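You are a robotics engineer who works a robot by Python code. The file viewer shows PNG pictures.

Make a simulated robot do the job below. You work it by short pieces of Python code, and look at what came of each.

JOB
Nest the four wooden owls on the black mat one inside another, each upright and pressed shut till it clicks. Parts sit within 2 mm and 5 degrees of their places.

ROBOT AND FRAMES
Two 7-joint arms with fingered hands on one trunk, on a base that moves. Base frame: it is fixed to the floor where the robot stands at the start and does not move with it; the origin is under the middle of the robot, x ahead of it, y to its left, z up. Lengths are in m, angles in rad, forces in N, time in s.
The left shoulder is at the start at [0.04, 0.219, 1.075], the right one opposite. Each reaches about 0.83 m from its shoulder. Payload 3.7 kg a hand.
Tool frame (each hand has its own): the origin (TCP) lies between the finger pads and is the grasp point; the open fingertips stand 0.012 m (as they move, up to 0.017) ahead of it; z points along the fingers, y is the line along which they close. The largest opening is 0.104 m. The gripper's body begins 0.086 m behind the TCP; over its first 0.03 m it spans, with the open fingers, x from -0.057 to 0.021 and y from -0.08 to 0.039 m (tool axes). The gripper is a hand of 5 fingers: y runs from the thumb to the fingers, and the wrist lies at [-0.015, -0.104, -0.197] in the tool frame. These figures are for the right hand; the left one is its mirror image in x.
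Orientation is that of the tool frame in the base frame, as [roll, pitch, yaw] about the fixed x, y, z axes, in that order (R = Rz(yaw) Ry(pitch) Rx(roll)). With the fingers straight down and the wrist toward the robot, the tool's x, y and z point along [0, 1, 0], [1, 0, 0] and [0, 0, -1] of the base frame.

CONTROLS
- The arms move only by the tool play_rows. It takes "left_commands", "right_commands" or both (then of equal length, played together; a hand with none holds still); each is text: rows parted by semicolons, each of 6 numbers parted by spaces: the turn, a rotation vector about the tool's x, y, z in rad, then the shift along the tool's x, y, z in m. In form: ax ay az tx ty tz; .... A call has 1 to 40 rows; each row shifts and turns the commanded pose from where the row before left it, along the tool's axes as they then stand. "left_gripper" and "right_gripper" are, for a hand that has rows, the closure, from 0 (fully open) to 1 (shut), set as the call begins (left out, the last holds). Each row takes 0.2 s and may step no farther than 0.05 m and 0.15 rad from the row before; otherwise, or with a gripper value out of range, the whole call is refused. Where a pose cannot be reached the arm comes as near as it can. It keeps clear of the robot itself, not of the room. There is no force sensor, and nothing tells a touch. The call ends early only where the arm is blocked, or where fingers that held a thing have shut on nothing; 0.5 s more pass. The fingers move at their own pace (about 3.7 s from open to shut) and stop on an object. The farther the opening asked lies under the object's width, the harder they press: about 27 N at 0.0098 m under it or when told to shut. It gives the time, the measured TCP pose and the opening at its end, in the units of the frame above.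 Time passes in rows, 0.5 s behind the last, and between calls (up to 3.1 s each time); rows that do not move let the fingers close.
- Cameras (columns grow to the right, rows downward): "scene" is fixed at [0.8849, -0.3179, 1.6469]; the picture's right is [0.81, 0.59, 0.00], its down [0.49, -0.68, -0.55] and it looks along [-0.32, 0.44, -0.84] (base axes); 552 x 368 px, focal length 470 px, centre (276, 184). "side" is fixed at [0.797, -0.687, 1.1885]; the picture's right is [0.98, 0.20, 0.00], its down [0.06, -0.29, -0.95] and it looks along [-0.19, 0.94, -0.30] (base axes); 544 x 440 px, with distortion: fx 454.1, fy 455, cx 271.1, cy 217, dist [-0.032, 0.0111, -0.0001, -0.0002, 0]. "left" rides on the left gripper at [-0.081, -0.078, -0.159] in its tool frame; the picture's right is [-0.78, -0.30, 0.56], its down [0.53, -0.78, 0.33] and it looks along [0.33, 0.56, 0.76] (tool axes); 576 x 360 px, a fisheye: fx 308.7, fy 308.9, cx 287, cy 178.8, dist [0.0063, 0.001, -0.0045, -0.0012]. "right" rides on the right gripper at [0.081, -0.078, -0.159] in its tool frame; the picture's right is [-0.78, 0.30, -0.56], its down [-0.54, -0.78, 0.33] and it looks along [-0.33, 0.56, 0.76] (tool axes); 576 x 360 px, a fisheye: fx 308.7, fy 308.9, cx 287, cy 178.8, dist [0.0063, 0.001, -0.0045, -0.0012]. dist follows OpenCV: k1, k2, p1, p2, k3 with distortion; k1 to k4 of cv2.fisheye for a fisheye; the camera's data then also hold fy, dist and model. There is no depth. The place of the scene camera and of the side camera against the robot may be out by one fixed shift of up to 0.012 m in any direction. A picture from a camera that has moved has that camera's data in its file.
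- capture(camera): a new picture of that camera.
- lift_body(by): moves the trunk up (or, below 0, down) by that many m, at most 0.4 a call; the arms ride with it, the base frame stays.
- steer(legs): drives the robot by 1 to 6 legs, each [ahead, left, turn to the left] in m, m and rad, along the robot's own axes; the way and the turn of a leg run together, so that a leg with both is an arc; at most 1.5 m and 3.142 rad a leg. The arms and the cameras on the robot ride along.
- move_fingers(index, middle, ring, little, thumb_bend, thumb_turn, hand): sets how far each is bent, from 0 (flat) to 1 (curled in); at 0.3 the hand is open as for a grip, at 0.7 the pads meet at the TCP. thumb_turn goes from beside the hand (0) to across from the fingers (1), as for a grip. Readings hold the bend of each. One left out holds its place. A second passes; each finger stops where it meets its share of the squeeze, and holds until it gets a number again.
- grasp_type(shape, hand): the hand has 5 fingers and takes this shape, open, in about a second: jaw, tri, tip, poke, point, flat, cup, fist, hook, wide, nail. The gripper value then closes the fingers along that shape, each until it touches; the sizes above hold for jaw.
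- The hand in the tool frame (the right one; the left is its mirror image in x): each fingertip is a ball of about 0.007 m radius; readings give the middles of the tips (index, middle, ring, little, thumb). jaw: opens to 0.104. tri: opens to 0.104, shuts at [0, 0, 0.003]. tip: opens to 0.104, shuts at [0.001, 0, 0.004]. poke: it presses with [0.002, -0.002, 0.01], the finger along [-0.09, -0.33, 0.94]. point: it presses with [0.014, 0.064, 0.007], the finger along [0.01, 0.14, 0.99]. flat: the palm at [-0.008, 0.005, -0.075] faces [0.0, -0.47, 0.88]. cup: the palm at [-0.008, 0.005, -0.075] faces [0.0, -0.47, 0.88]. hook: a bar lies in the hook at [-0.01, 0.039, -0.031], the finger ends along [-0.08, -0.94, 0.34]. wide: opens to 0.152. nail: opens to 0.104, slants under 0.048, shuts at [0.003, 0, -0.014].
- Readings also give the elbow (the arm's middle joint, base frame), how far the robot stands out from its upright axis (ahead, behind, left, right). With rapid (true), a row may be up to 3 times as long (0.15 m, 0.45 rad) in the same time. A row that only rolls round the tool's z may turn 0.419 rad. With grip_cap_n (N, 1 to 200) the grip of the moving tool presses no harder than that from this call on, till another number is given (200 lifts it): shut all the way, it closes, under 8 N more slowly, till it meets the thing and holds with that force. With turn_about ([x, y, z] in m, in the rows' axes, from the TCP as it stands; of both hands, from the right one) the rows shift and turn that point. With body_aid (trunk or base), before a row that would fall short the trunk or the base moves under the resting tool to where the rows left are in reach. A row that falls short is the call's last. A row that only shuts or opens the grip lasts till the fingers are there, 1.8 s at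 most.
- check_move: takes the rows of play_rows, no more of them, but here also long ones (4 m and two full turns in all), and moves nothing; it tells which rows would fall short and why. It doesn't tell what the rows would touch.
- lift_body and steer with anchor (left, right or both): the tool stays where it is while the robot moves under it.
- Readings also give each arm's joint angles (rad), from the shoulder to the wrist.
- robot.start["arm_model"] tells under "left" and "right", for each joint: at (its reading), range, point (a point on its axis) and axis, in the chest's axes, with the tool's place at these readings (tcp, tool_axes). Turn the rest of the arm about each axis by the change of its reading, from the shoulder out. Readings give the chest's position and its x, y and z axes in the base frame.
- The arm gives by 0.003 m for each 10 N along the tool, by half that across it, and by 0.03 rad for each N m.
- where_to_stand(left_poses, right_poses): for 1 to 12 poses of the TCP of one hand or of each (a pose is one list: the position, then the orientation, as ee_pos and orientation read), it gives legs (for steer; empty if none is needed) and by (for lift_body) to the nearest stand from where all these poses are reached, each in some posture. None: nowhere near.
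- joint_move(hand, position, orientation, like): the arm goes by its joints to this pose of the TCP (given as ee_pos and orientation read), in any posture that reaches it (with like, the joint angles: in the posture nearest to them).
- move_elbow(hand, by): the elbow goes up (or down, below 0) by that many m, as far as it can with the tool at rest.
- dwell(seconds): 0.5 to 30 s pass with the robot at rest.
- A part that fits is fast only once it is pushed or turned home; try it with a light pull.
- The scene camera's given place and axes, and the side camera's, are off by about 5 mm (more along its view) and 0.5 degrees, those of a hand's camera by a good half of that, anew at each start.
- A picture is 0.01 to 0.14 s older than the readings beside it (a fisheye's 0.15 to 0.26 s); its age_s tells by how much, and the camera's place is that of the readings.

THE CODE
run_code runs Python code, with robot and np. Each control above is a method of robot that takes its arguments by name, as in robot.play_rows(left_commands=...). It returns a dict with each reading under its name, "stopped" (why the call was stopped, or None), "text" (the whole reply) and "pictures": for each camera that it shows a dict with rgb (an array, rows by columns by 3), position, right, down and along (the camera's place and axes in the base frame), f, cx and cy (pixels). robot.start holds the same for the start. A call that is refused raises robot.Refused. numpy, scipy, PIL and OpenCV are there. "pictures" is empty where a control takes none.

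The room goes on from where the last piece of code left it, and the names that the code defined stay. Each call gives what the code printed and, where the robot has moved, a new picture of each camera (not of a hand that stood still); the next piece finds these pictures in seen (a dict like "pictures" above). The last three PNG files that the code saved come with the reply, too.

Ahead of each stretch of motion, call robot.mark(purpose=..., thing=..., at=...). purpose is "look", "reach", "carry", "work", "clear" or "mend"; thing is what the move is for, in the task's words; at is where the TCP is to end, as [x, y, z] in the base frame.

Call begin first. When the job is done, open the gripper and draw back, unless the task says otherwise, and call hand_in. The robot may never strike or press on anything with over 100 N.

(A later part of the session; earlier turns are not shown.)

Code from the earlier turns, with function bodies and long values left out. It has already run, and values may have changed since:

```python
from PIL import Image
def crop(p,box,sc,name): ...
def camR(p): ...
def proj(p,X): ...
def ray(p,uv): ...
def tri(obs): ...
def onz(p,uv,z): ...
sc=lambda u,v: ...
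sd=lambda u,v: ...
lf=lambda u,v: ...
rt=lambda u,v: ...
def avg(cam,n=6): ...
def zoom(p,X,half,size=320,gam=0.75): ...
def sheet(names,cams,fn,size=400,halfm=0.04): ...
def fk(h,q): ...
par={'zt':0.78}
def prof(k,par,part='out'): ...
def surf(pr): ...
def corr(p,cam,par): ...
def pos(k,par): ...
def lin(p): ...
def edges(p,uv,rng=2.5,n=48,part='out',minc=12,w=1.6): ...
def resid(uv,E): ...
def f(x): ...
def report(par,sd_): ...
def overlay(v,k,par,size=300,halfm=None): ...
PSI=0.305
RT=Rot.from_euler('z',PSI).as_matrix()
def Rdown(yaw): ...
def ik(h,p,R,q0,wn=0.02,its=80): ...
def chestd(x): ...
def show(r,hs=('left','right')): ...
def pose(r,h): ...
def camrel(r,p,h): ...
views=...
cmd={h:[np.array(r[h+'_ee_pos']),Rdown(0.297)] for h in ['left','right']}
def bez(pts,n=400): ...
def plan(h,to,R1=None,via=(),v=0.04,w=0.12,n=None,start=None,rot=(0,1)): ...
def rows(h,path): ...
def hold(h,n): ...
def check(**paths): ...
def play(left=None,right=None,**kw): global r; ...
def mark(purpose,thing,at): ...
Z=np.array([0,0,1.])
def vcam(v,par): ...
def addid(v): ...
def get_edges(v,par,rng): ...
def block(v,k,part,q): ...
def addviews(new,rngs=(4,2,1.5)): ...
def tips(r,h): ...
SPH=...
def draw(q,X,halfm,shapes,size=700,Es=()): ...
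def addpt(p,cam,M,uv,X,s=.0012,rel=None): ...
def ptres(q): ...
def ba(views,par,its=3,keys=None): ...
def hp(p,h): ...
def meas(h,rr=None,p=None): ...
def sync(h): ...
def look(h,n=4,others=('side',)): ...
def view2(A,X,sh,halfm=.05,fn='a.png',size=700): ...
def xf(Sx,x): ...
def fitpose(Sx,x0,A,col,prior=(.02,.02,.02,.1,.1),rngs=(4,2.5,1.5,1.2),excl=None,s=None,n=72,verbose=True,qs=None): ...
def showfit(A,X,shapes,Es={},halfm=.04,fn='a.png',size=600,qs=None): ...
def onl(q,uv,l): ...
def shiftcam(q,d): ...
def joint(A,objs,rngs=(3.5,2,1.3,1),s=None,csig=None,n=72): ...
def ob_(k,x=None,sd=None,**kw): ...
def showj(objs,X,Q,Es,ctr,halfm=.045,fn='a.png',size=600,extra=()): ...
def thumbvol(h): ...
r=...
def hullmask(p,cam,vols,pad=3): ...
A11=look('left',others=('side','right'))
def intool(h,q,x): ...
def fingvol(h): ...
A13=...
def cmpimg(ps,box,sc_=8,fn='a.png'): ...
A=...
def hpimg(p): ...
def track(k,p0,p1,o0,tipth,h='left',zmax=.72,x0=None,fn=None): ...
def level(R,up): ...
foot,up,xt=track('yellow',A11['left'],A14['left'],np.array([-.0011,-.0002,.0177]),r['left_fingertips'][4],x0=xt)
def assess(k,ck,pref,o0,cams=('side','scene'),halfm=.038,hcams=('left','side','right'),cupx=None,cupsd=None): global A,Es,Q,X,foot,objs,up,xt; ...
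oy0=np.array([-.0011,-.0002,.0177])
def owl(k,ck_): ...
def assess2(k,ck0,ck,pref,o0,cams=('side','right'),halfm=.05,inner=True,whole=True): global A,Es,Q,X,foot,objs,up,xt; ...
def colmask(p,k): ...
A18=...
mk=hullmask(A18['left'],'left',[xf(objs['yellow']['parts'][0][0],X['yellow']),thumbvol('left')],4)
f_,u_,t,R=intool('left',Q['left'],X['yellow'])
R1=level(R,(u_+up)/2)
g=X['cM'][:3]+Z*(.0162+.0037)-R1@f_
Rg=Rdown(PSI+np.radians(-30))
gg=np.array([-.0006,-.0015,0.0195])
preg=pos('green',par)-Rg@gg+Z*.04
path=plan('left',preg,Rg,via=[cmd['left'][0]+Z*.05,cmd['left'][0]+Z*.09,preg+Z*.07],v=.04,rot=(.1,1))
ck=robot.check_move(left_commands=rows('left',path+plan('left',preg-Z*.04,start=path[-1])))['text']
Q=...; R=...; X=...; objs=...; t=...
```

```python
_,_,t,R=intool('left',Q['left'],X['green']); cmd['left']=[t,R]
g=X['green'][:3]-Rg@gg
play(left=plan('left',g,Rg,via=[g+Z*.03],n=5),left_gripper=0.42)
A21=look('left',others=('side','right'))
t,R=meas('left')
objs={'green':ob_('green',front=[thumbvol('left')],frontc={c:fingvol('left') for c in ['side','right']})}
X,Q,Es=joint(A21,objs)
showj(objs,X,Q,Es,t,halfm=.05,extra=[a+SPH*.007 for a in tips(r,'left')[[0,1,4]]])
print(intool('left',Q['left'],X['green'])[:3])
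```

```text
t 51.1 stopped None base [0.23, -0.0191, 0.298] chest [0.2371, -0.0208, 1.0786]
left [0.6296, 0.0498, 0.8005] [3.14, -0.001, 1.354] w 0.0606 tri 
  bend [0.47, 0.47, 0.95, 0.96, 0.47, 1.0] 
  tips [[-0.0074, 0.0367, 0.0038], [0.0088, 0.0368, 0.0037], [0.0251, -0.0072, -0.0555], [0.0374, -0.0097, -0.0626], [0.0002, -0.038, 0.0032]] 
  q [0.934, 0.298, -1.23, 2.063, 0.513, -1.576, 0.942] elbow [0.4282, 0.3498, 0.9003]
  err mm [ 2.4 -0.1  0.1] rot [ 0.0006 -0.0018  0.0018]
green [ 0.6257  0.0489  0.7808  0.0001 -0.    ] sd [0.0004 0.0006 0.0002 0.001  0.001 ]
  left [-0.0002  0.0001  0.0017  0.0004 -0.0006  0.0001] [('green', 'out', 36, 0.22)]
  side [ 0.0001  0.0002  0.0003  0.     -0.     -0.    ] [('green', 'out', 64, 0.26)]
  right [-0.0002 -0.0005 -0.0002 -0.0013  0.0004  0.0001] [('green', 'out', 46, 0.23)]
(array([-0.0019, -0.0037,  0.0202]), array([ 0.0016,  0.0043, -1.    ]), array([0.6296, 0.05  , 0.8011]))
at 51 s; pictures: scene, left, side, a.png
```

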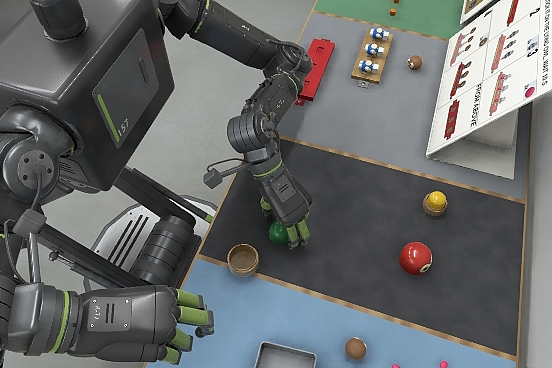

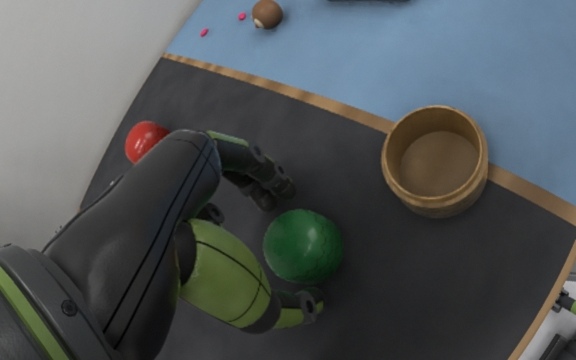

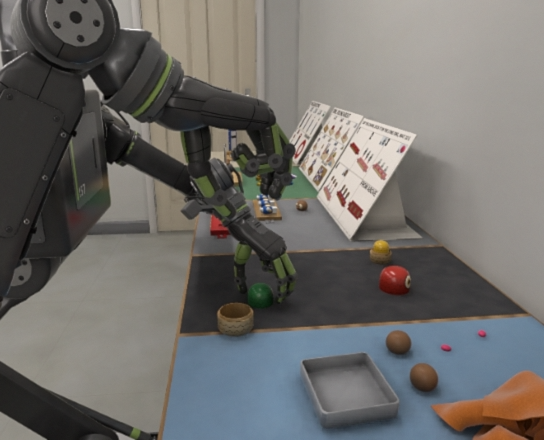

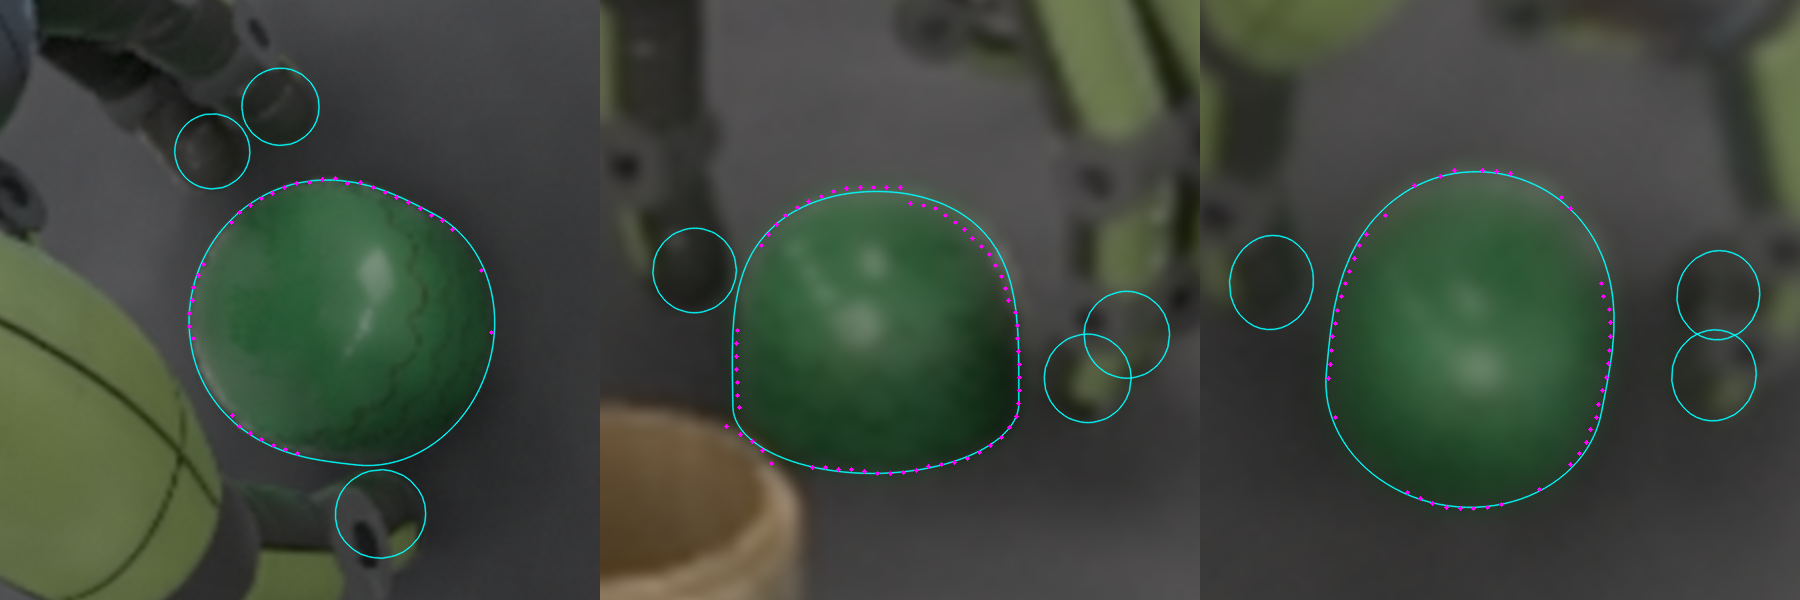

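```python
og0=intool('left',Q['left'],X['green'])[0]
g=cmd['left'][0]+Rg@[-.0015,-.0023,0]
play(left=[(g,Rg)]*5,left_gripper=1.0,grip_cap_n=20)
A22=look('left',others=('side','right'))
foot,up,xt=track('green',A21['left'],A22['left'],og0,r['left_fingertips'][4],x0=np.array([.0015,.0023,0,0,0,0]))
t,R=meas('left')
objs={'green':ob_('green',sd=[.002,.002,.001,.05,.05],minc=6,front=[thumbvol('left')],frontc={c:fingvol('left') for c in ['side','right']})}
X,Q,Es=joint(A22,objs)
showj(objs,X,Q,Es,t,halfm=.045,extra=[a+SPH*.007 for a in tips(r,'left')[[0,1,4]]])
print(intool('left',Q['left'],X['green'])[:3])
```

```text
t 52.6 stopped None base [0.23, -0.0191, 0.298] chest [0.2371, -0.0209, 1.0786]
left [0.6275, 0.0481, 0.8002] [3.138, -0.001, 1.354] w 0.0398 tri 
  bend [0.56, 0.56, 0.97, 0.98, 0.54, 1.0] 
  tips [[-0.008, 0.0244, 0.0037], [0.0091, 0.0259, 0.0032], [0.025, -0.006, -0.0586], [0.0363, -0.0077, -0.0644], [-0.0002, -0.028, 0.0031]] 
  q [0.93, 0.297, -1.234, 2.07, 0.506, -1.581, 0.949] elbow [0.43, 0.3433, 0.9006]
  err mm [ 2.8 -0.8 -0.2] rot [ 0.0002 -0.0037  0.0018]
track [ 0.0027  0.0017 -0.0018  0.0184 -0.0218  0.0256] corr 0.75 foot [ 0.0004 -0.0023  0.0184] up [ 0.0216  0.0187 -0.9996] edge mad 0.39
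green [ 0.6256  0.0499  0.7812  0.0252 -0.0102] sd [0.0006 0.0007 0.0005 0.0175 0.0262]
  left [-0.0006 -0.0004 -0.0006 -0.0005  0.0007  0.    ] [('green', 'out', 40, 0.14)]
  side [ 0.0002  0.0001  0.0001  0.     -0.     -0.    ] [('green', 'out', 42, 0.24)]
  right [-0.0001 -0.0002 -0.0001 -0.0006  0.0003  0.0001] [('green', 'out', 34, 0.12)]
(array([ 0.0011, -0.0018,  0.0179]), array([-0.0253, -0.0017, -0.9997]), array([0.627 , 0.0485, 0.7991]))
at 53 s; pictures: scene, left, side, a.png
```

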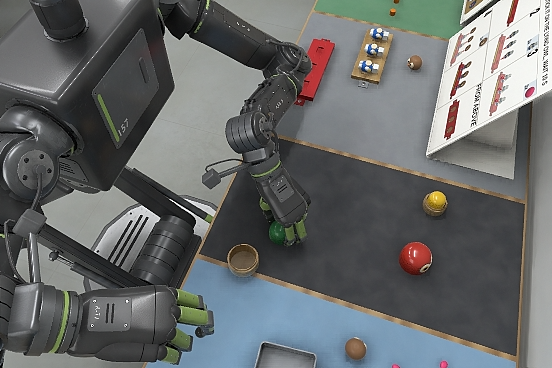

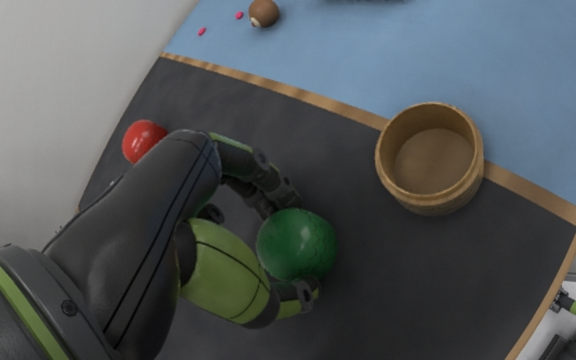

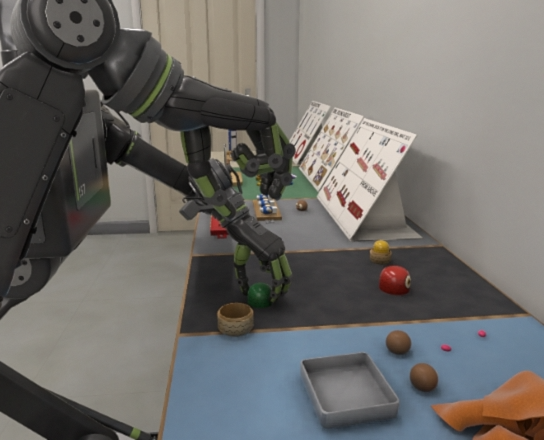

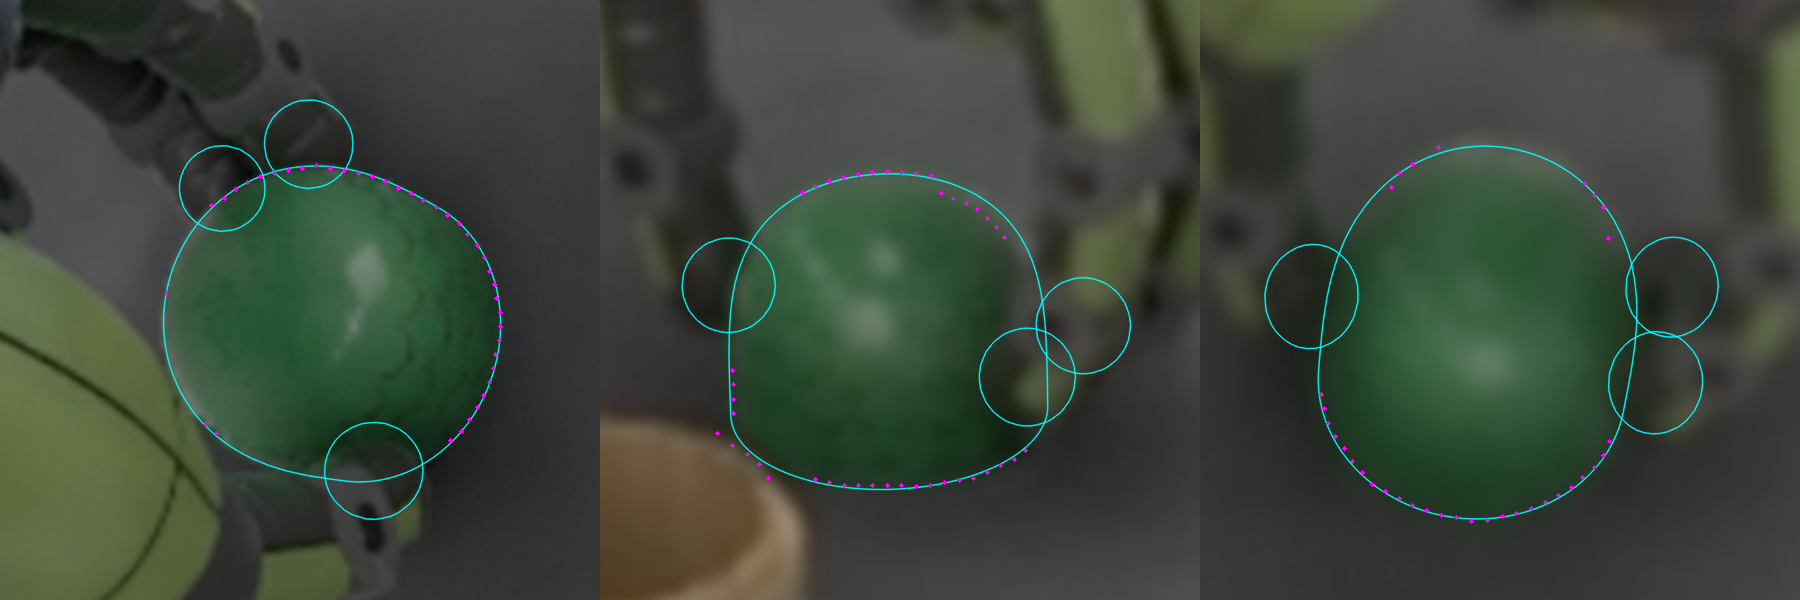

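```python
edges.__defaults__=(2.5,48,'out',6,1.6)
objs={'green':ob_('green',sd=[.001,.001,.0003,.005,.005],minc=6,front=[thumbvol('left')],frontc={c:fingvol('left') for c in ['side','right']})}
X,Q,Es=joint(A22,objs)
og0,_,t,R=intool('left',Q['left'],X['green']); print(og0); cmd['left']=[t,R]
par['cM.x'],par['cM.y']=0.8481,0.2907
R1=Rdown(PSI+np.radians(-25))
hov=pos('cM',par)+Z*0.060-R1@og0
path=plan('left',hov,R1,via=[t+Z*.08,hov+Z*.045],v=.04,rot=(.1,1))
ck=robot.check_move(left_commands=rows('left',path+plan('left',hov-Z*.045,start=path[-1])))['text']; print(ck,len(path))
_ob=ob_
def ob_(k,x=None,sd=None,**kw):
    if k=='green': kw.setdefault('minc',6)
    return _ob(k,x,sd,**kw)
if ck.startswith('every row'):
    mark('carry','head of the green owl',hov-Z*.037)
    play(left=path); xt=np.zeros(6)
    assess('green','cM',A22['left'],og0,cams=('side','scene'),hcams=('left','side','scene'),halfm=.065); A23=A
```

```text
green [ 0.6256  0.0496  0.781   0.0014 -0.    ] sd [0.0004 0.0006 0.0003 0.0048 0.0049]
  left [-0.0005 -0.0005 -0.0007 -0.0007  0.0007 -0.    ] [('green', 'out', 42, 0.12)]
  side [ 0.0002  0.0001  0.0001  0.     -0.     -0.    ] [('green', 'out', 43, 0.25)]
  right [-0.0001 -0.0002 -0.0001 -0.0007  0.0003  0.0001] [('green', 'out', 35, 0.14)]
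[ 0.0009 -0.0018  0.018 ]
every row is in reach
left fingertips at the last pose, as now bent (base frame): [[0.874, 0.278, 0.809], [0.877, 0.296, 0.81], [0.847, 0.316, 0.871], [0.847, 0.327, 0.877], [0.822, 0.294, 0.81]] 14
t 55.8 stopped None base [0.23, -0.0191, 0.298] chest [0.2375, -0.02, 1.0774]
left [0.8515, 0.2902, 0.8586] [-3.137, 0.004, 1.431] w 0.0358 tri 
  bend [0.56, 0.56, 1.0, 1.0, 0.55, 1.0] 
  tips [[-0.008, 0.0244, 0.0037], [0.0081, 0.027, 0.0038], [0.0252, -0.0038, -0.066], [0.0372, -0.0049, -0.0707], [0.0001, -0.0283, 0.0035]] 
  q [1.253, 0.326, -0.951, 1.019, 0.974, -1.176, 0.099] elbow [0.4693, 0.3703, 0.994]
  err mm [ 1.8  0.6 -0.4] rot [-0.0033  0.0051 -0.0085]
track [ 0.0006  0.      0.0006 -0.0158 -0.0067 -0.0014] corr 0.77 foot [ 0.0014 -0.0015  0.0186] up [ 0.0067 -0.0158 -0.9999] edge mad 0.17
green [ 0.8506  0.2922  0.8382 -0.0211 -0.0065] sd [0.0004 0.0005 0.0004 0.0118 0.0132]
cM [ 0.8476  0.2906  0.781  -0.      0.    ] sd [0.0003 0.0005 0.0002 0.001  0.001 ]
  left [ 0.0012 -0.0004  0.0001  0.0002 -0.0024 -0.0006] [('green', 'out', 36, 0.15), ('cM', 'out', 40, 0.39)]
  side [-0.0001 -0.0001 -0.0002 -0.      0.      0.    ] [('green', 'out', 51, 0.51), ('cM', 'out', 60, 0.3)]
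  scene [-0.0001  0.0002  0.0002  0.      0.      0.    ] [('green', 'out', 49, 0.2), ('cM', 'out', 46, 0.31)]
(array([ 0.0013, -0.0015,  0.0187]), array([ 0.018 , -0.0103, -0.9998]), array([0.852 , 0.2907, 0.8569])) cup-head [-0.003  -0.0015 -0.0572]
at 56 s; pictures: scene, left, side, a.png, b.png
```

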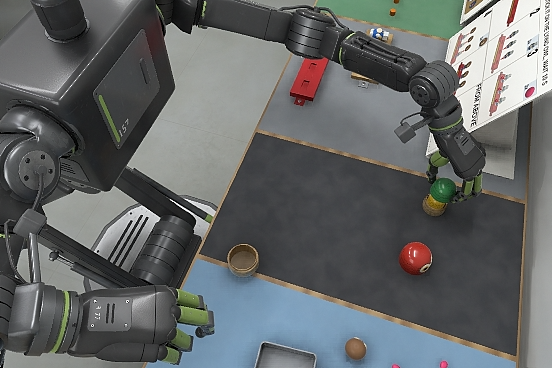

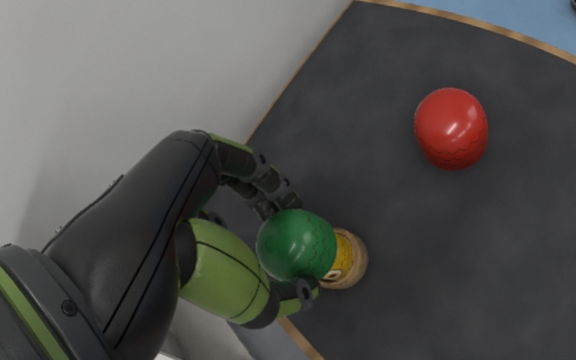

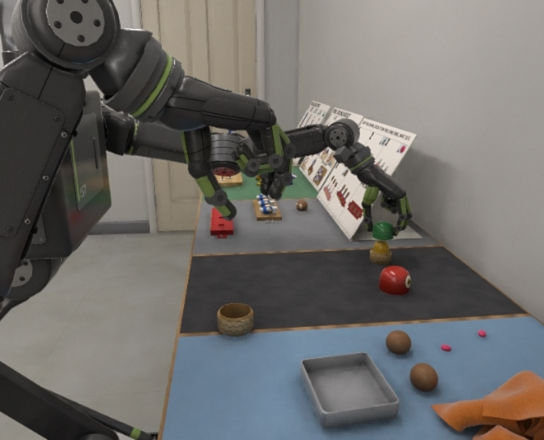

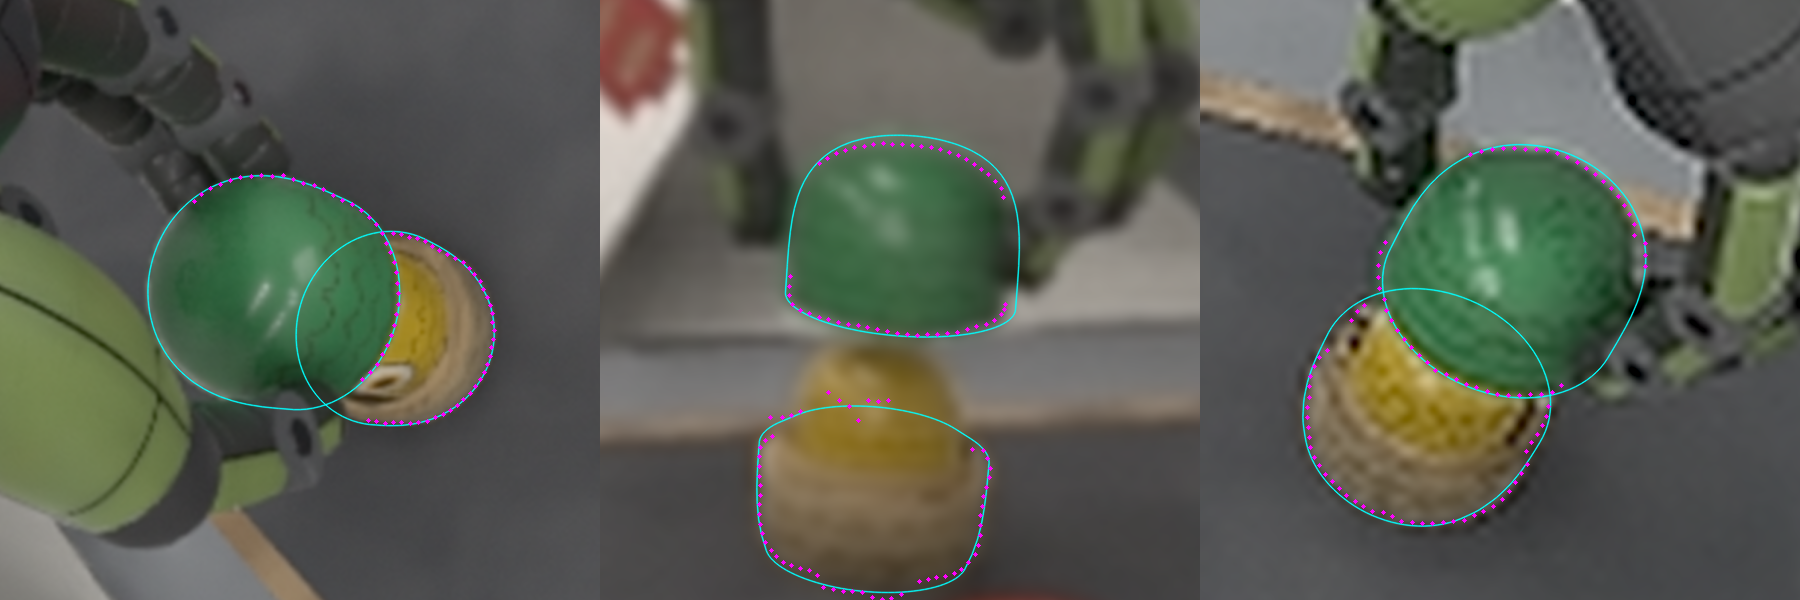

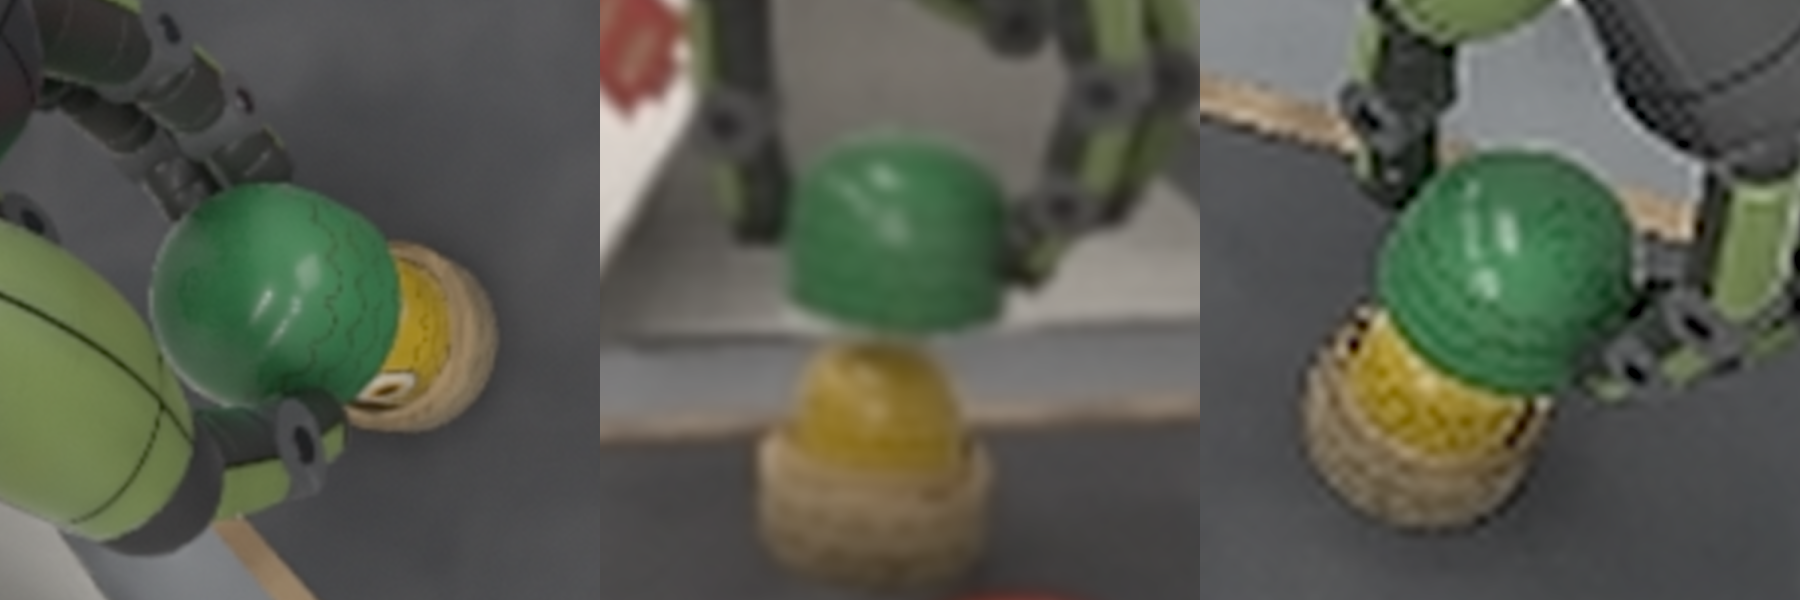

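```python
f_,u_,t,R=intool('left',Q['left'],X['green']); cmd['left']=[t,R]
R1=level(R,(u_+up)/2)
g=X['cM'][:3]+Z*.0305-R1@f_+[.0005,.0007,0]
print(g-t)
play(left=plan('left',g,R1,via=[g+Z*.027,g+Z*.02],n=5,rot=(0,.5)))
assess('green','cM',A22['left'],og0,cams=('side','scene','right'),hcams=('left','side','scene','right'),halfm=.045); A24=A
```

```text
[-0.0023 -0.0011 -0.0267]
t 57.2 stopped None base [0.23, -0.0191, 0.298] chest [0.2375, -0.0201, 1.0774]
left [0.849, 0.2891, 0.8304] [-3.125, -0.009, 1.433] w 0.0361 tri 
  bend [0.56, 0.56, 1.0, 1.0, 0.55, 1.0] 
  tips [[-0.008, 0.0244, 0.0037], [0.0081, 0.027, 0.0038], [0.0252, -0.0038, -0.066], [0.0372, -0.0049, -0.0707], [0.0001, -0.0283, 0.0035]] 
  q [1.215, 0.321, -0.965, 1.014, 0.948, -1.145, 0.101] elbow [0.4647, 0.3685, 0.979]
  err mm [-0.7 -0.5  0.2] rot [-0.0028  0.0039  0.0035]
track [ 0.0005 -0.      0.0008 -0.0182  0.0001  0.0107] corr 0.86 foot [ 0.0014 -0.0015  0.0188] up [-0.0001 -0.0182 -0.9998] edge mad 0.16
green [0.8482 0.2911 0.8113 0.0028 0.0045] sd [0.0004 0.0005 0.0004 0.011  0.0123]
cM [ 0.8481  0.2904  0.7811 -0.     -0.    ] sd [0.0003 0.0004 0.0002 0.001  0.001 ]
  left [-0.0006  0.0008 -0.0011  0.0005  0.0003  0.0005] [('green', 'out', 37, 0.15), ('cM', 'out', 29, 0.38)]
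  side [ 0.0002 -0.0001 -0.     -0.     -0.     -0.    ] [('green', 'out', 50, 0.24), ('cM', 'out', 47, 0.22)]
  scene [-0.  0. -0.  0.  0.  0.] [('green', 'out', 48, 0.21), ('cM', 'out', 33, 0.13)]
  right [-0.0002 -0.0006 -0.0002 -0.0015  0.0007 -0.0003] [('green', 'out', 41, 0.35), ('cM', 'out', 41, 0.16)]
(array([ 0.0013, -0.0017,  0.0186]), array([ 0.0085, -0.0098, -0.9999]), array([0.8499, 0.2894, 0.8298])) cup-head [-0.0001 -0.0007 -0.0302]
at 57 s; pictures: scene, left, side
```

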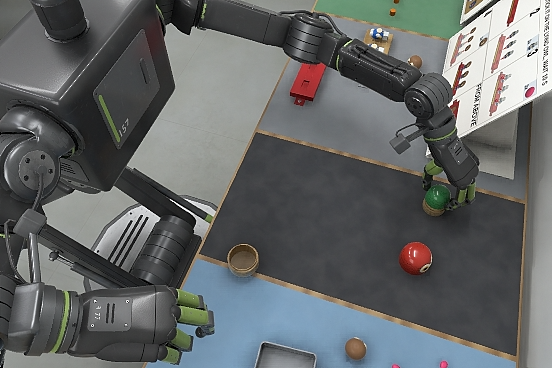

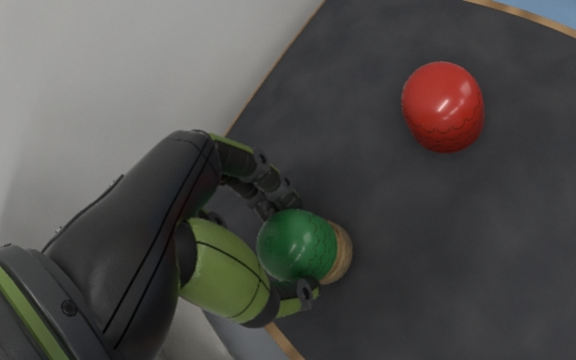

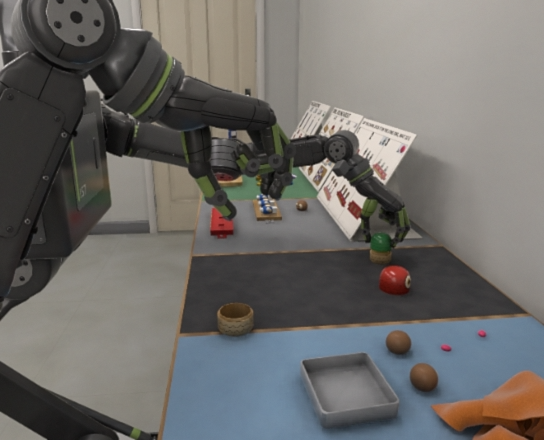

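```python
seat=cmd['left'][0]+[0,-.0005,-.0075]
mark('work','head of the green owl',seat)
p1=plan('left',seat-Z*.007,via=[seat+Z*.007,seat+Z*.005],n=7)
play(left=p1)
assess('green','cM',A22['left'],og0,cams=('side','scene'),hcams=('left','side','scene'),halfm=.045); A25=A
```

```text
t 59.0 stopped None base [0.23, -0.0191, 0.298] chest [0.2366, -0.0213, 1.0777]
left [0.8496, 0.2878, 0.8205] [-3.134, -0.008, 1.43] w 0.0363 tri 
  bend [0.56, 0.56, 1.0, 1.0, 0.55, 1.0] 
  tips [[-0.0086, 0.0248, 0.0045], [0.0095, 0.0255, 0.0033], [0.0252, -0.0038, -0.066], [0.0372, -0.0049, -0.0707], [-0.0008, -0.0284, 0.0028]] 
  q [1.194, 0.321, -0.965, 1.012, 0.939, -1.119, 0.098] elbow [0.4585, 0.3651, 0.976]
  err mm [-0.1 -1.3  4.8] rot [-0.0051 -0.0048  0.0004]
track [ 0.0007  0.0001  0.0001 -0.0247  0.0229 -0.0191] corr 0.79 foot [ 0.002  -0.0013  0.0181] up [-0.0231 -0.0245 -0.9994] edge mad 0.12
green [ 0.8478  0.2905  0.803   0.0233 -0.0205] sd [0.0004 0.0005 0.0004 0.0114 0.0128]
cM [ 0.8471  0.2897  0.781   0.     -0.    ] sd [0.0003 0.0004 0.0002 0.001  0.001 ]
  left [ 0.     -0.0001 -0.0011 -0.0005  0.0003 -0.0001] [('green', 'out', 41, 0.13), ('cM', 'out', 25, 0.35)]
  side [ 0.      0.      0.0002  0.     -0.     -0.    ] [('green', 'out', 49, 0.29), ('cM', 'out', 34, 0.25)]
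  scene [ 0.0001  0.0001  0.      0.     -0.     -0.    ] [('green', 'out', 47, 0.21), ('cM', 'out', 27, 0.2)]
(array([ 0.0018, -0.0014,  0.0177]), array([-0.0185, -0.0246, -0.9995]), array([0.849 , 0.2884, 0.8207])) cup-head [-0.0007 -0.0008 -0.022 ]
at 59 s; pictures: scene, left, side, a.png, b.png
```

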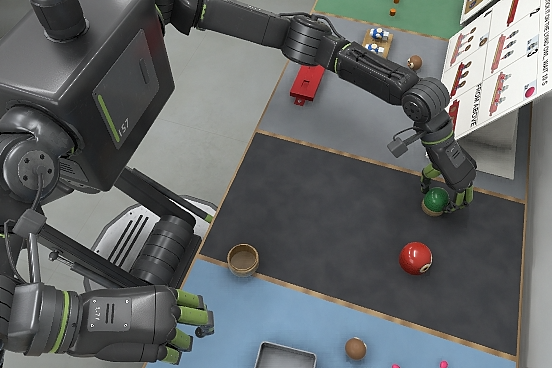

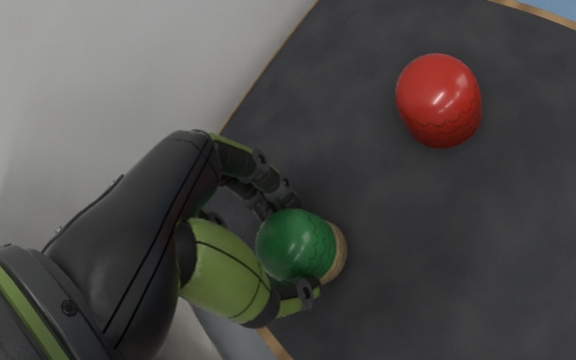

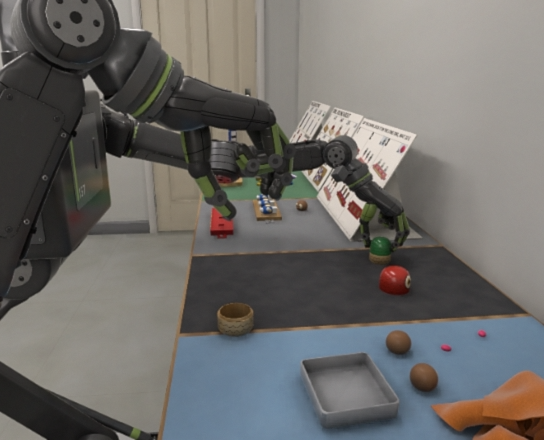

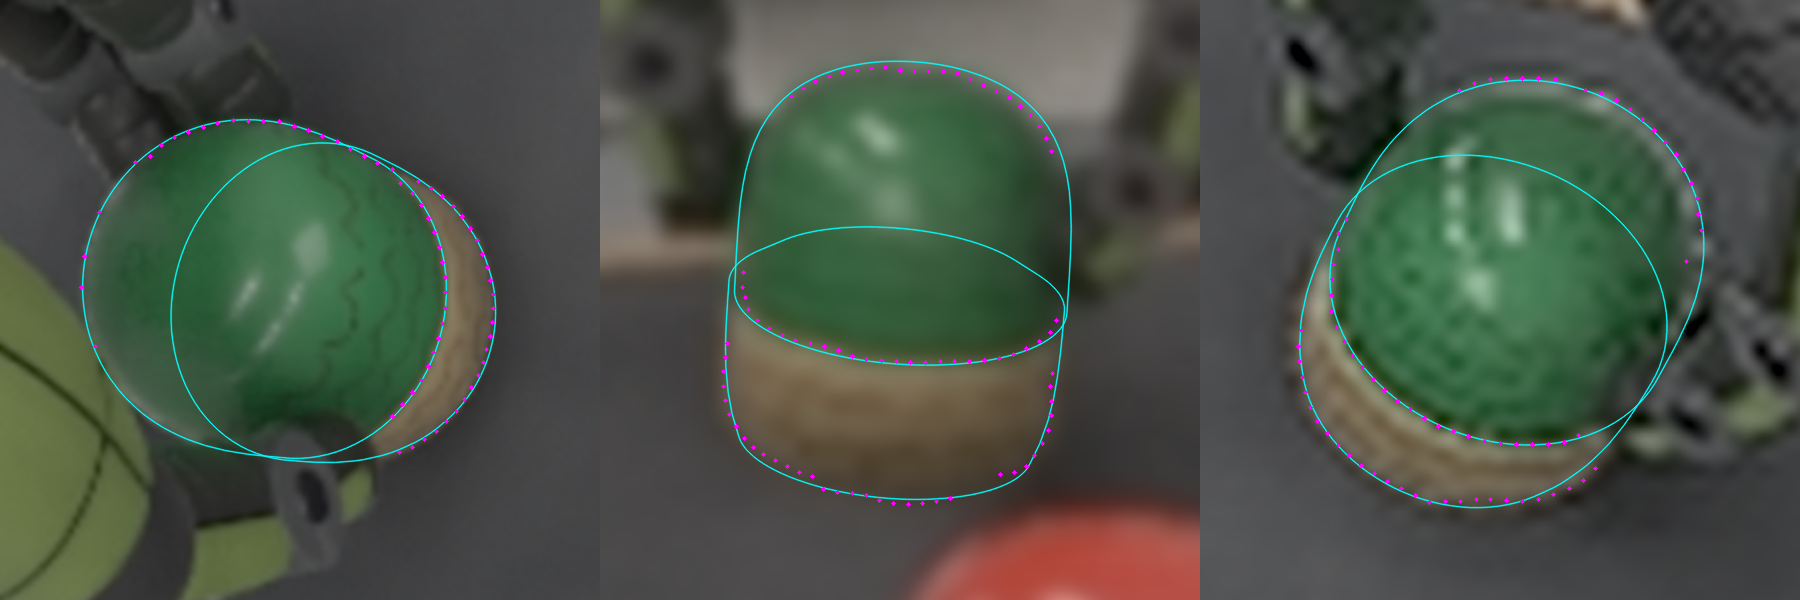

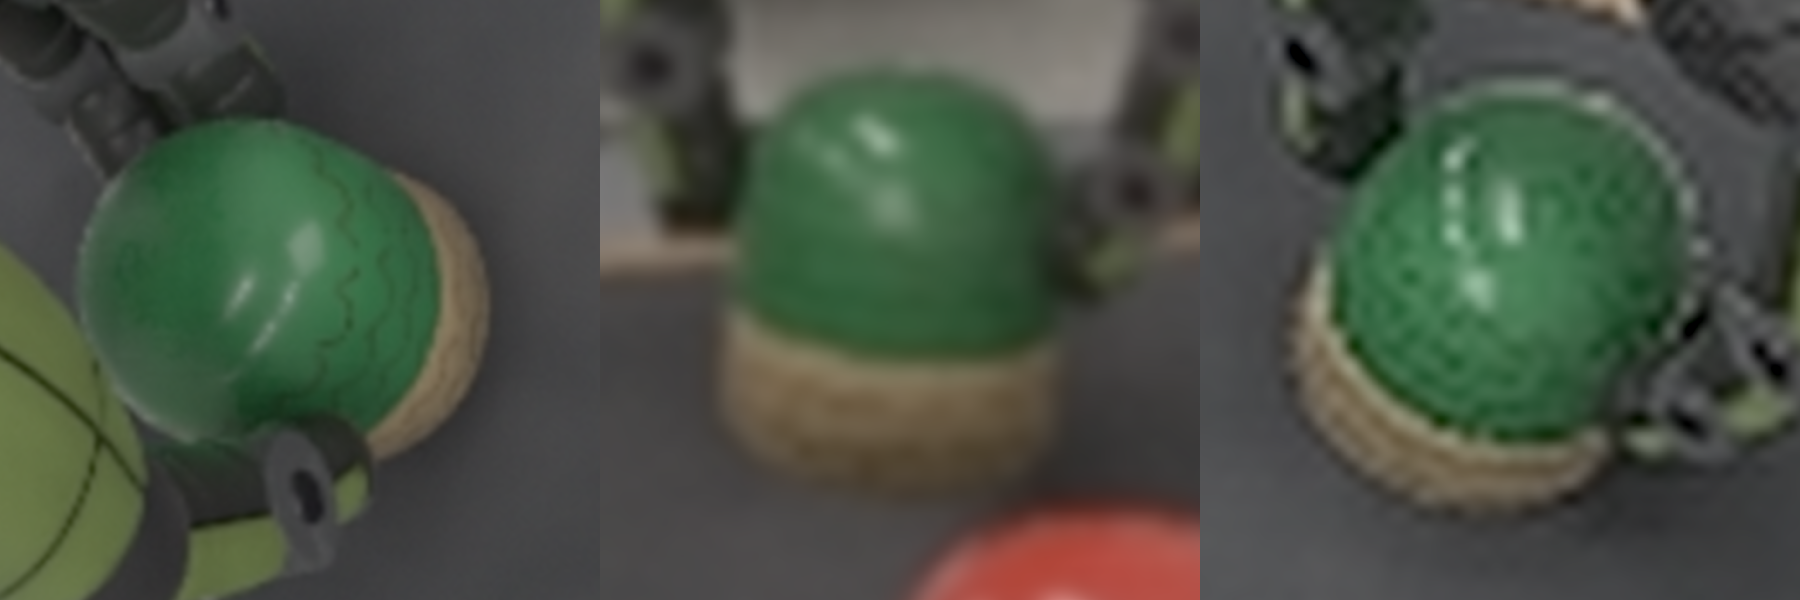

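```python
mark('work','green owl',seat+Z*.009)
play(left=plan('left',seat+Z*.009,n=4))
cx=np.r_[X['cM'][:3]+Z*.010,0,0]
assess('green','cM',A22['left'],og0,cams=('side','scene'),hcams=('left','side','scene'),halfm=.045,cupx=cx,cupsd=[.002,.002,.003,.02,.02]); A26=A
```

```text
t 60.3 stopped None base [0.23, -0.0191, 0.298] chest [0.2374, -0.0207, 1.0772]
left [0.8476, 0.2876, 0.8336] [-3.128, -0.009, 1.433] w 0.0377 tri 
  bend [0.56, 0.56, 1.0, 1.0, 0.55, 1.0] 
  tips [[-0.0092, 0.0253, 0.0038], [0.009, 0.0263, 0.0039], [0.0252, -0.0038, -0.066], [0.0372, -0.0049, -0.0707], [-0.0003, -0.0281, 0.0027]] 
  q [1.213, 0.325, -0.958, 1.03, 0.942, -1.155, 0.108] elbow [0.4645, 0.3679, 0.9811]
  err mm [-2.1 -1.5  1.9] rot [-0.0033  0.001   0.0034]
track [ 0.001   0.0005  0.001  -0.0348  0.0031 -0.0109] corr 0.74 foot [ 0.0019 -0.0007  0.019 ] up [-0.0033 -0.0348 -0.9994] edge mad 0.12
green [ 0.8465  0.2895  0.8148  0.0069 -0.0194] sd [0.0004 0.0006 0.0005 0.0121 0.0131]
cM [ 0.8454  0.2885  0.7934 -0.0036  0.005 ] sd [0.0004 0.0006 0.0007 0.0186 0.0184]
  left [ 0.0002  0.0006 -0.0004  0.0004 -0.0003  0.0002] [('green', 'out', 34, 0.13), ('cM', 'out', 24, 0.45)]
  side [-0.0001 -0.      0.0001  0.      0.      0.    ] [('green', 'out', 51, 0.29), ('cM', 'out', 39, 0.18)]
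  scene [ 0.0001 -0.0001 -0.0001 -0.     -0.     -0.    ] [('green', 'out', 44, 0.22), ('cM', 'out', 28, 0.22)]
(array([ 0.0017, -0.0011,  0.0184]), array([-0.0008, -0.0307, -0.9995]), array([0.8475, 0.2876, 0.8332])) cup-head [-0.0011 -0.001  -0.0214]
at 60 s; pictures: scene, left, side, a.png, b.png
```

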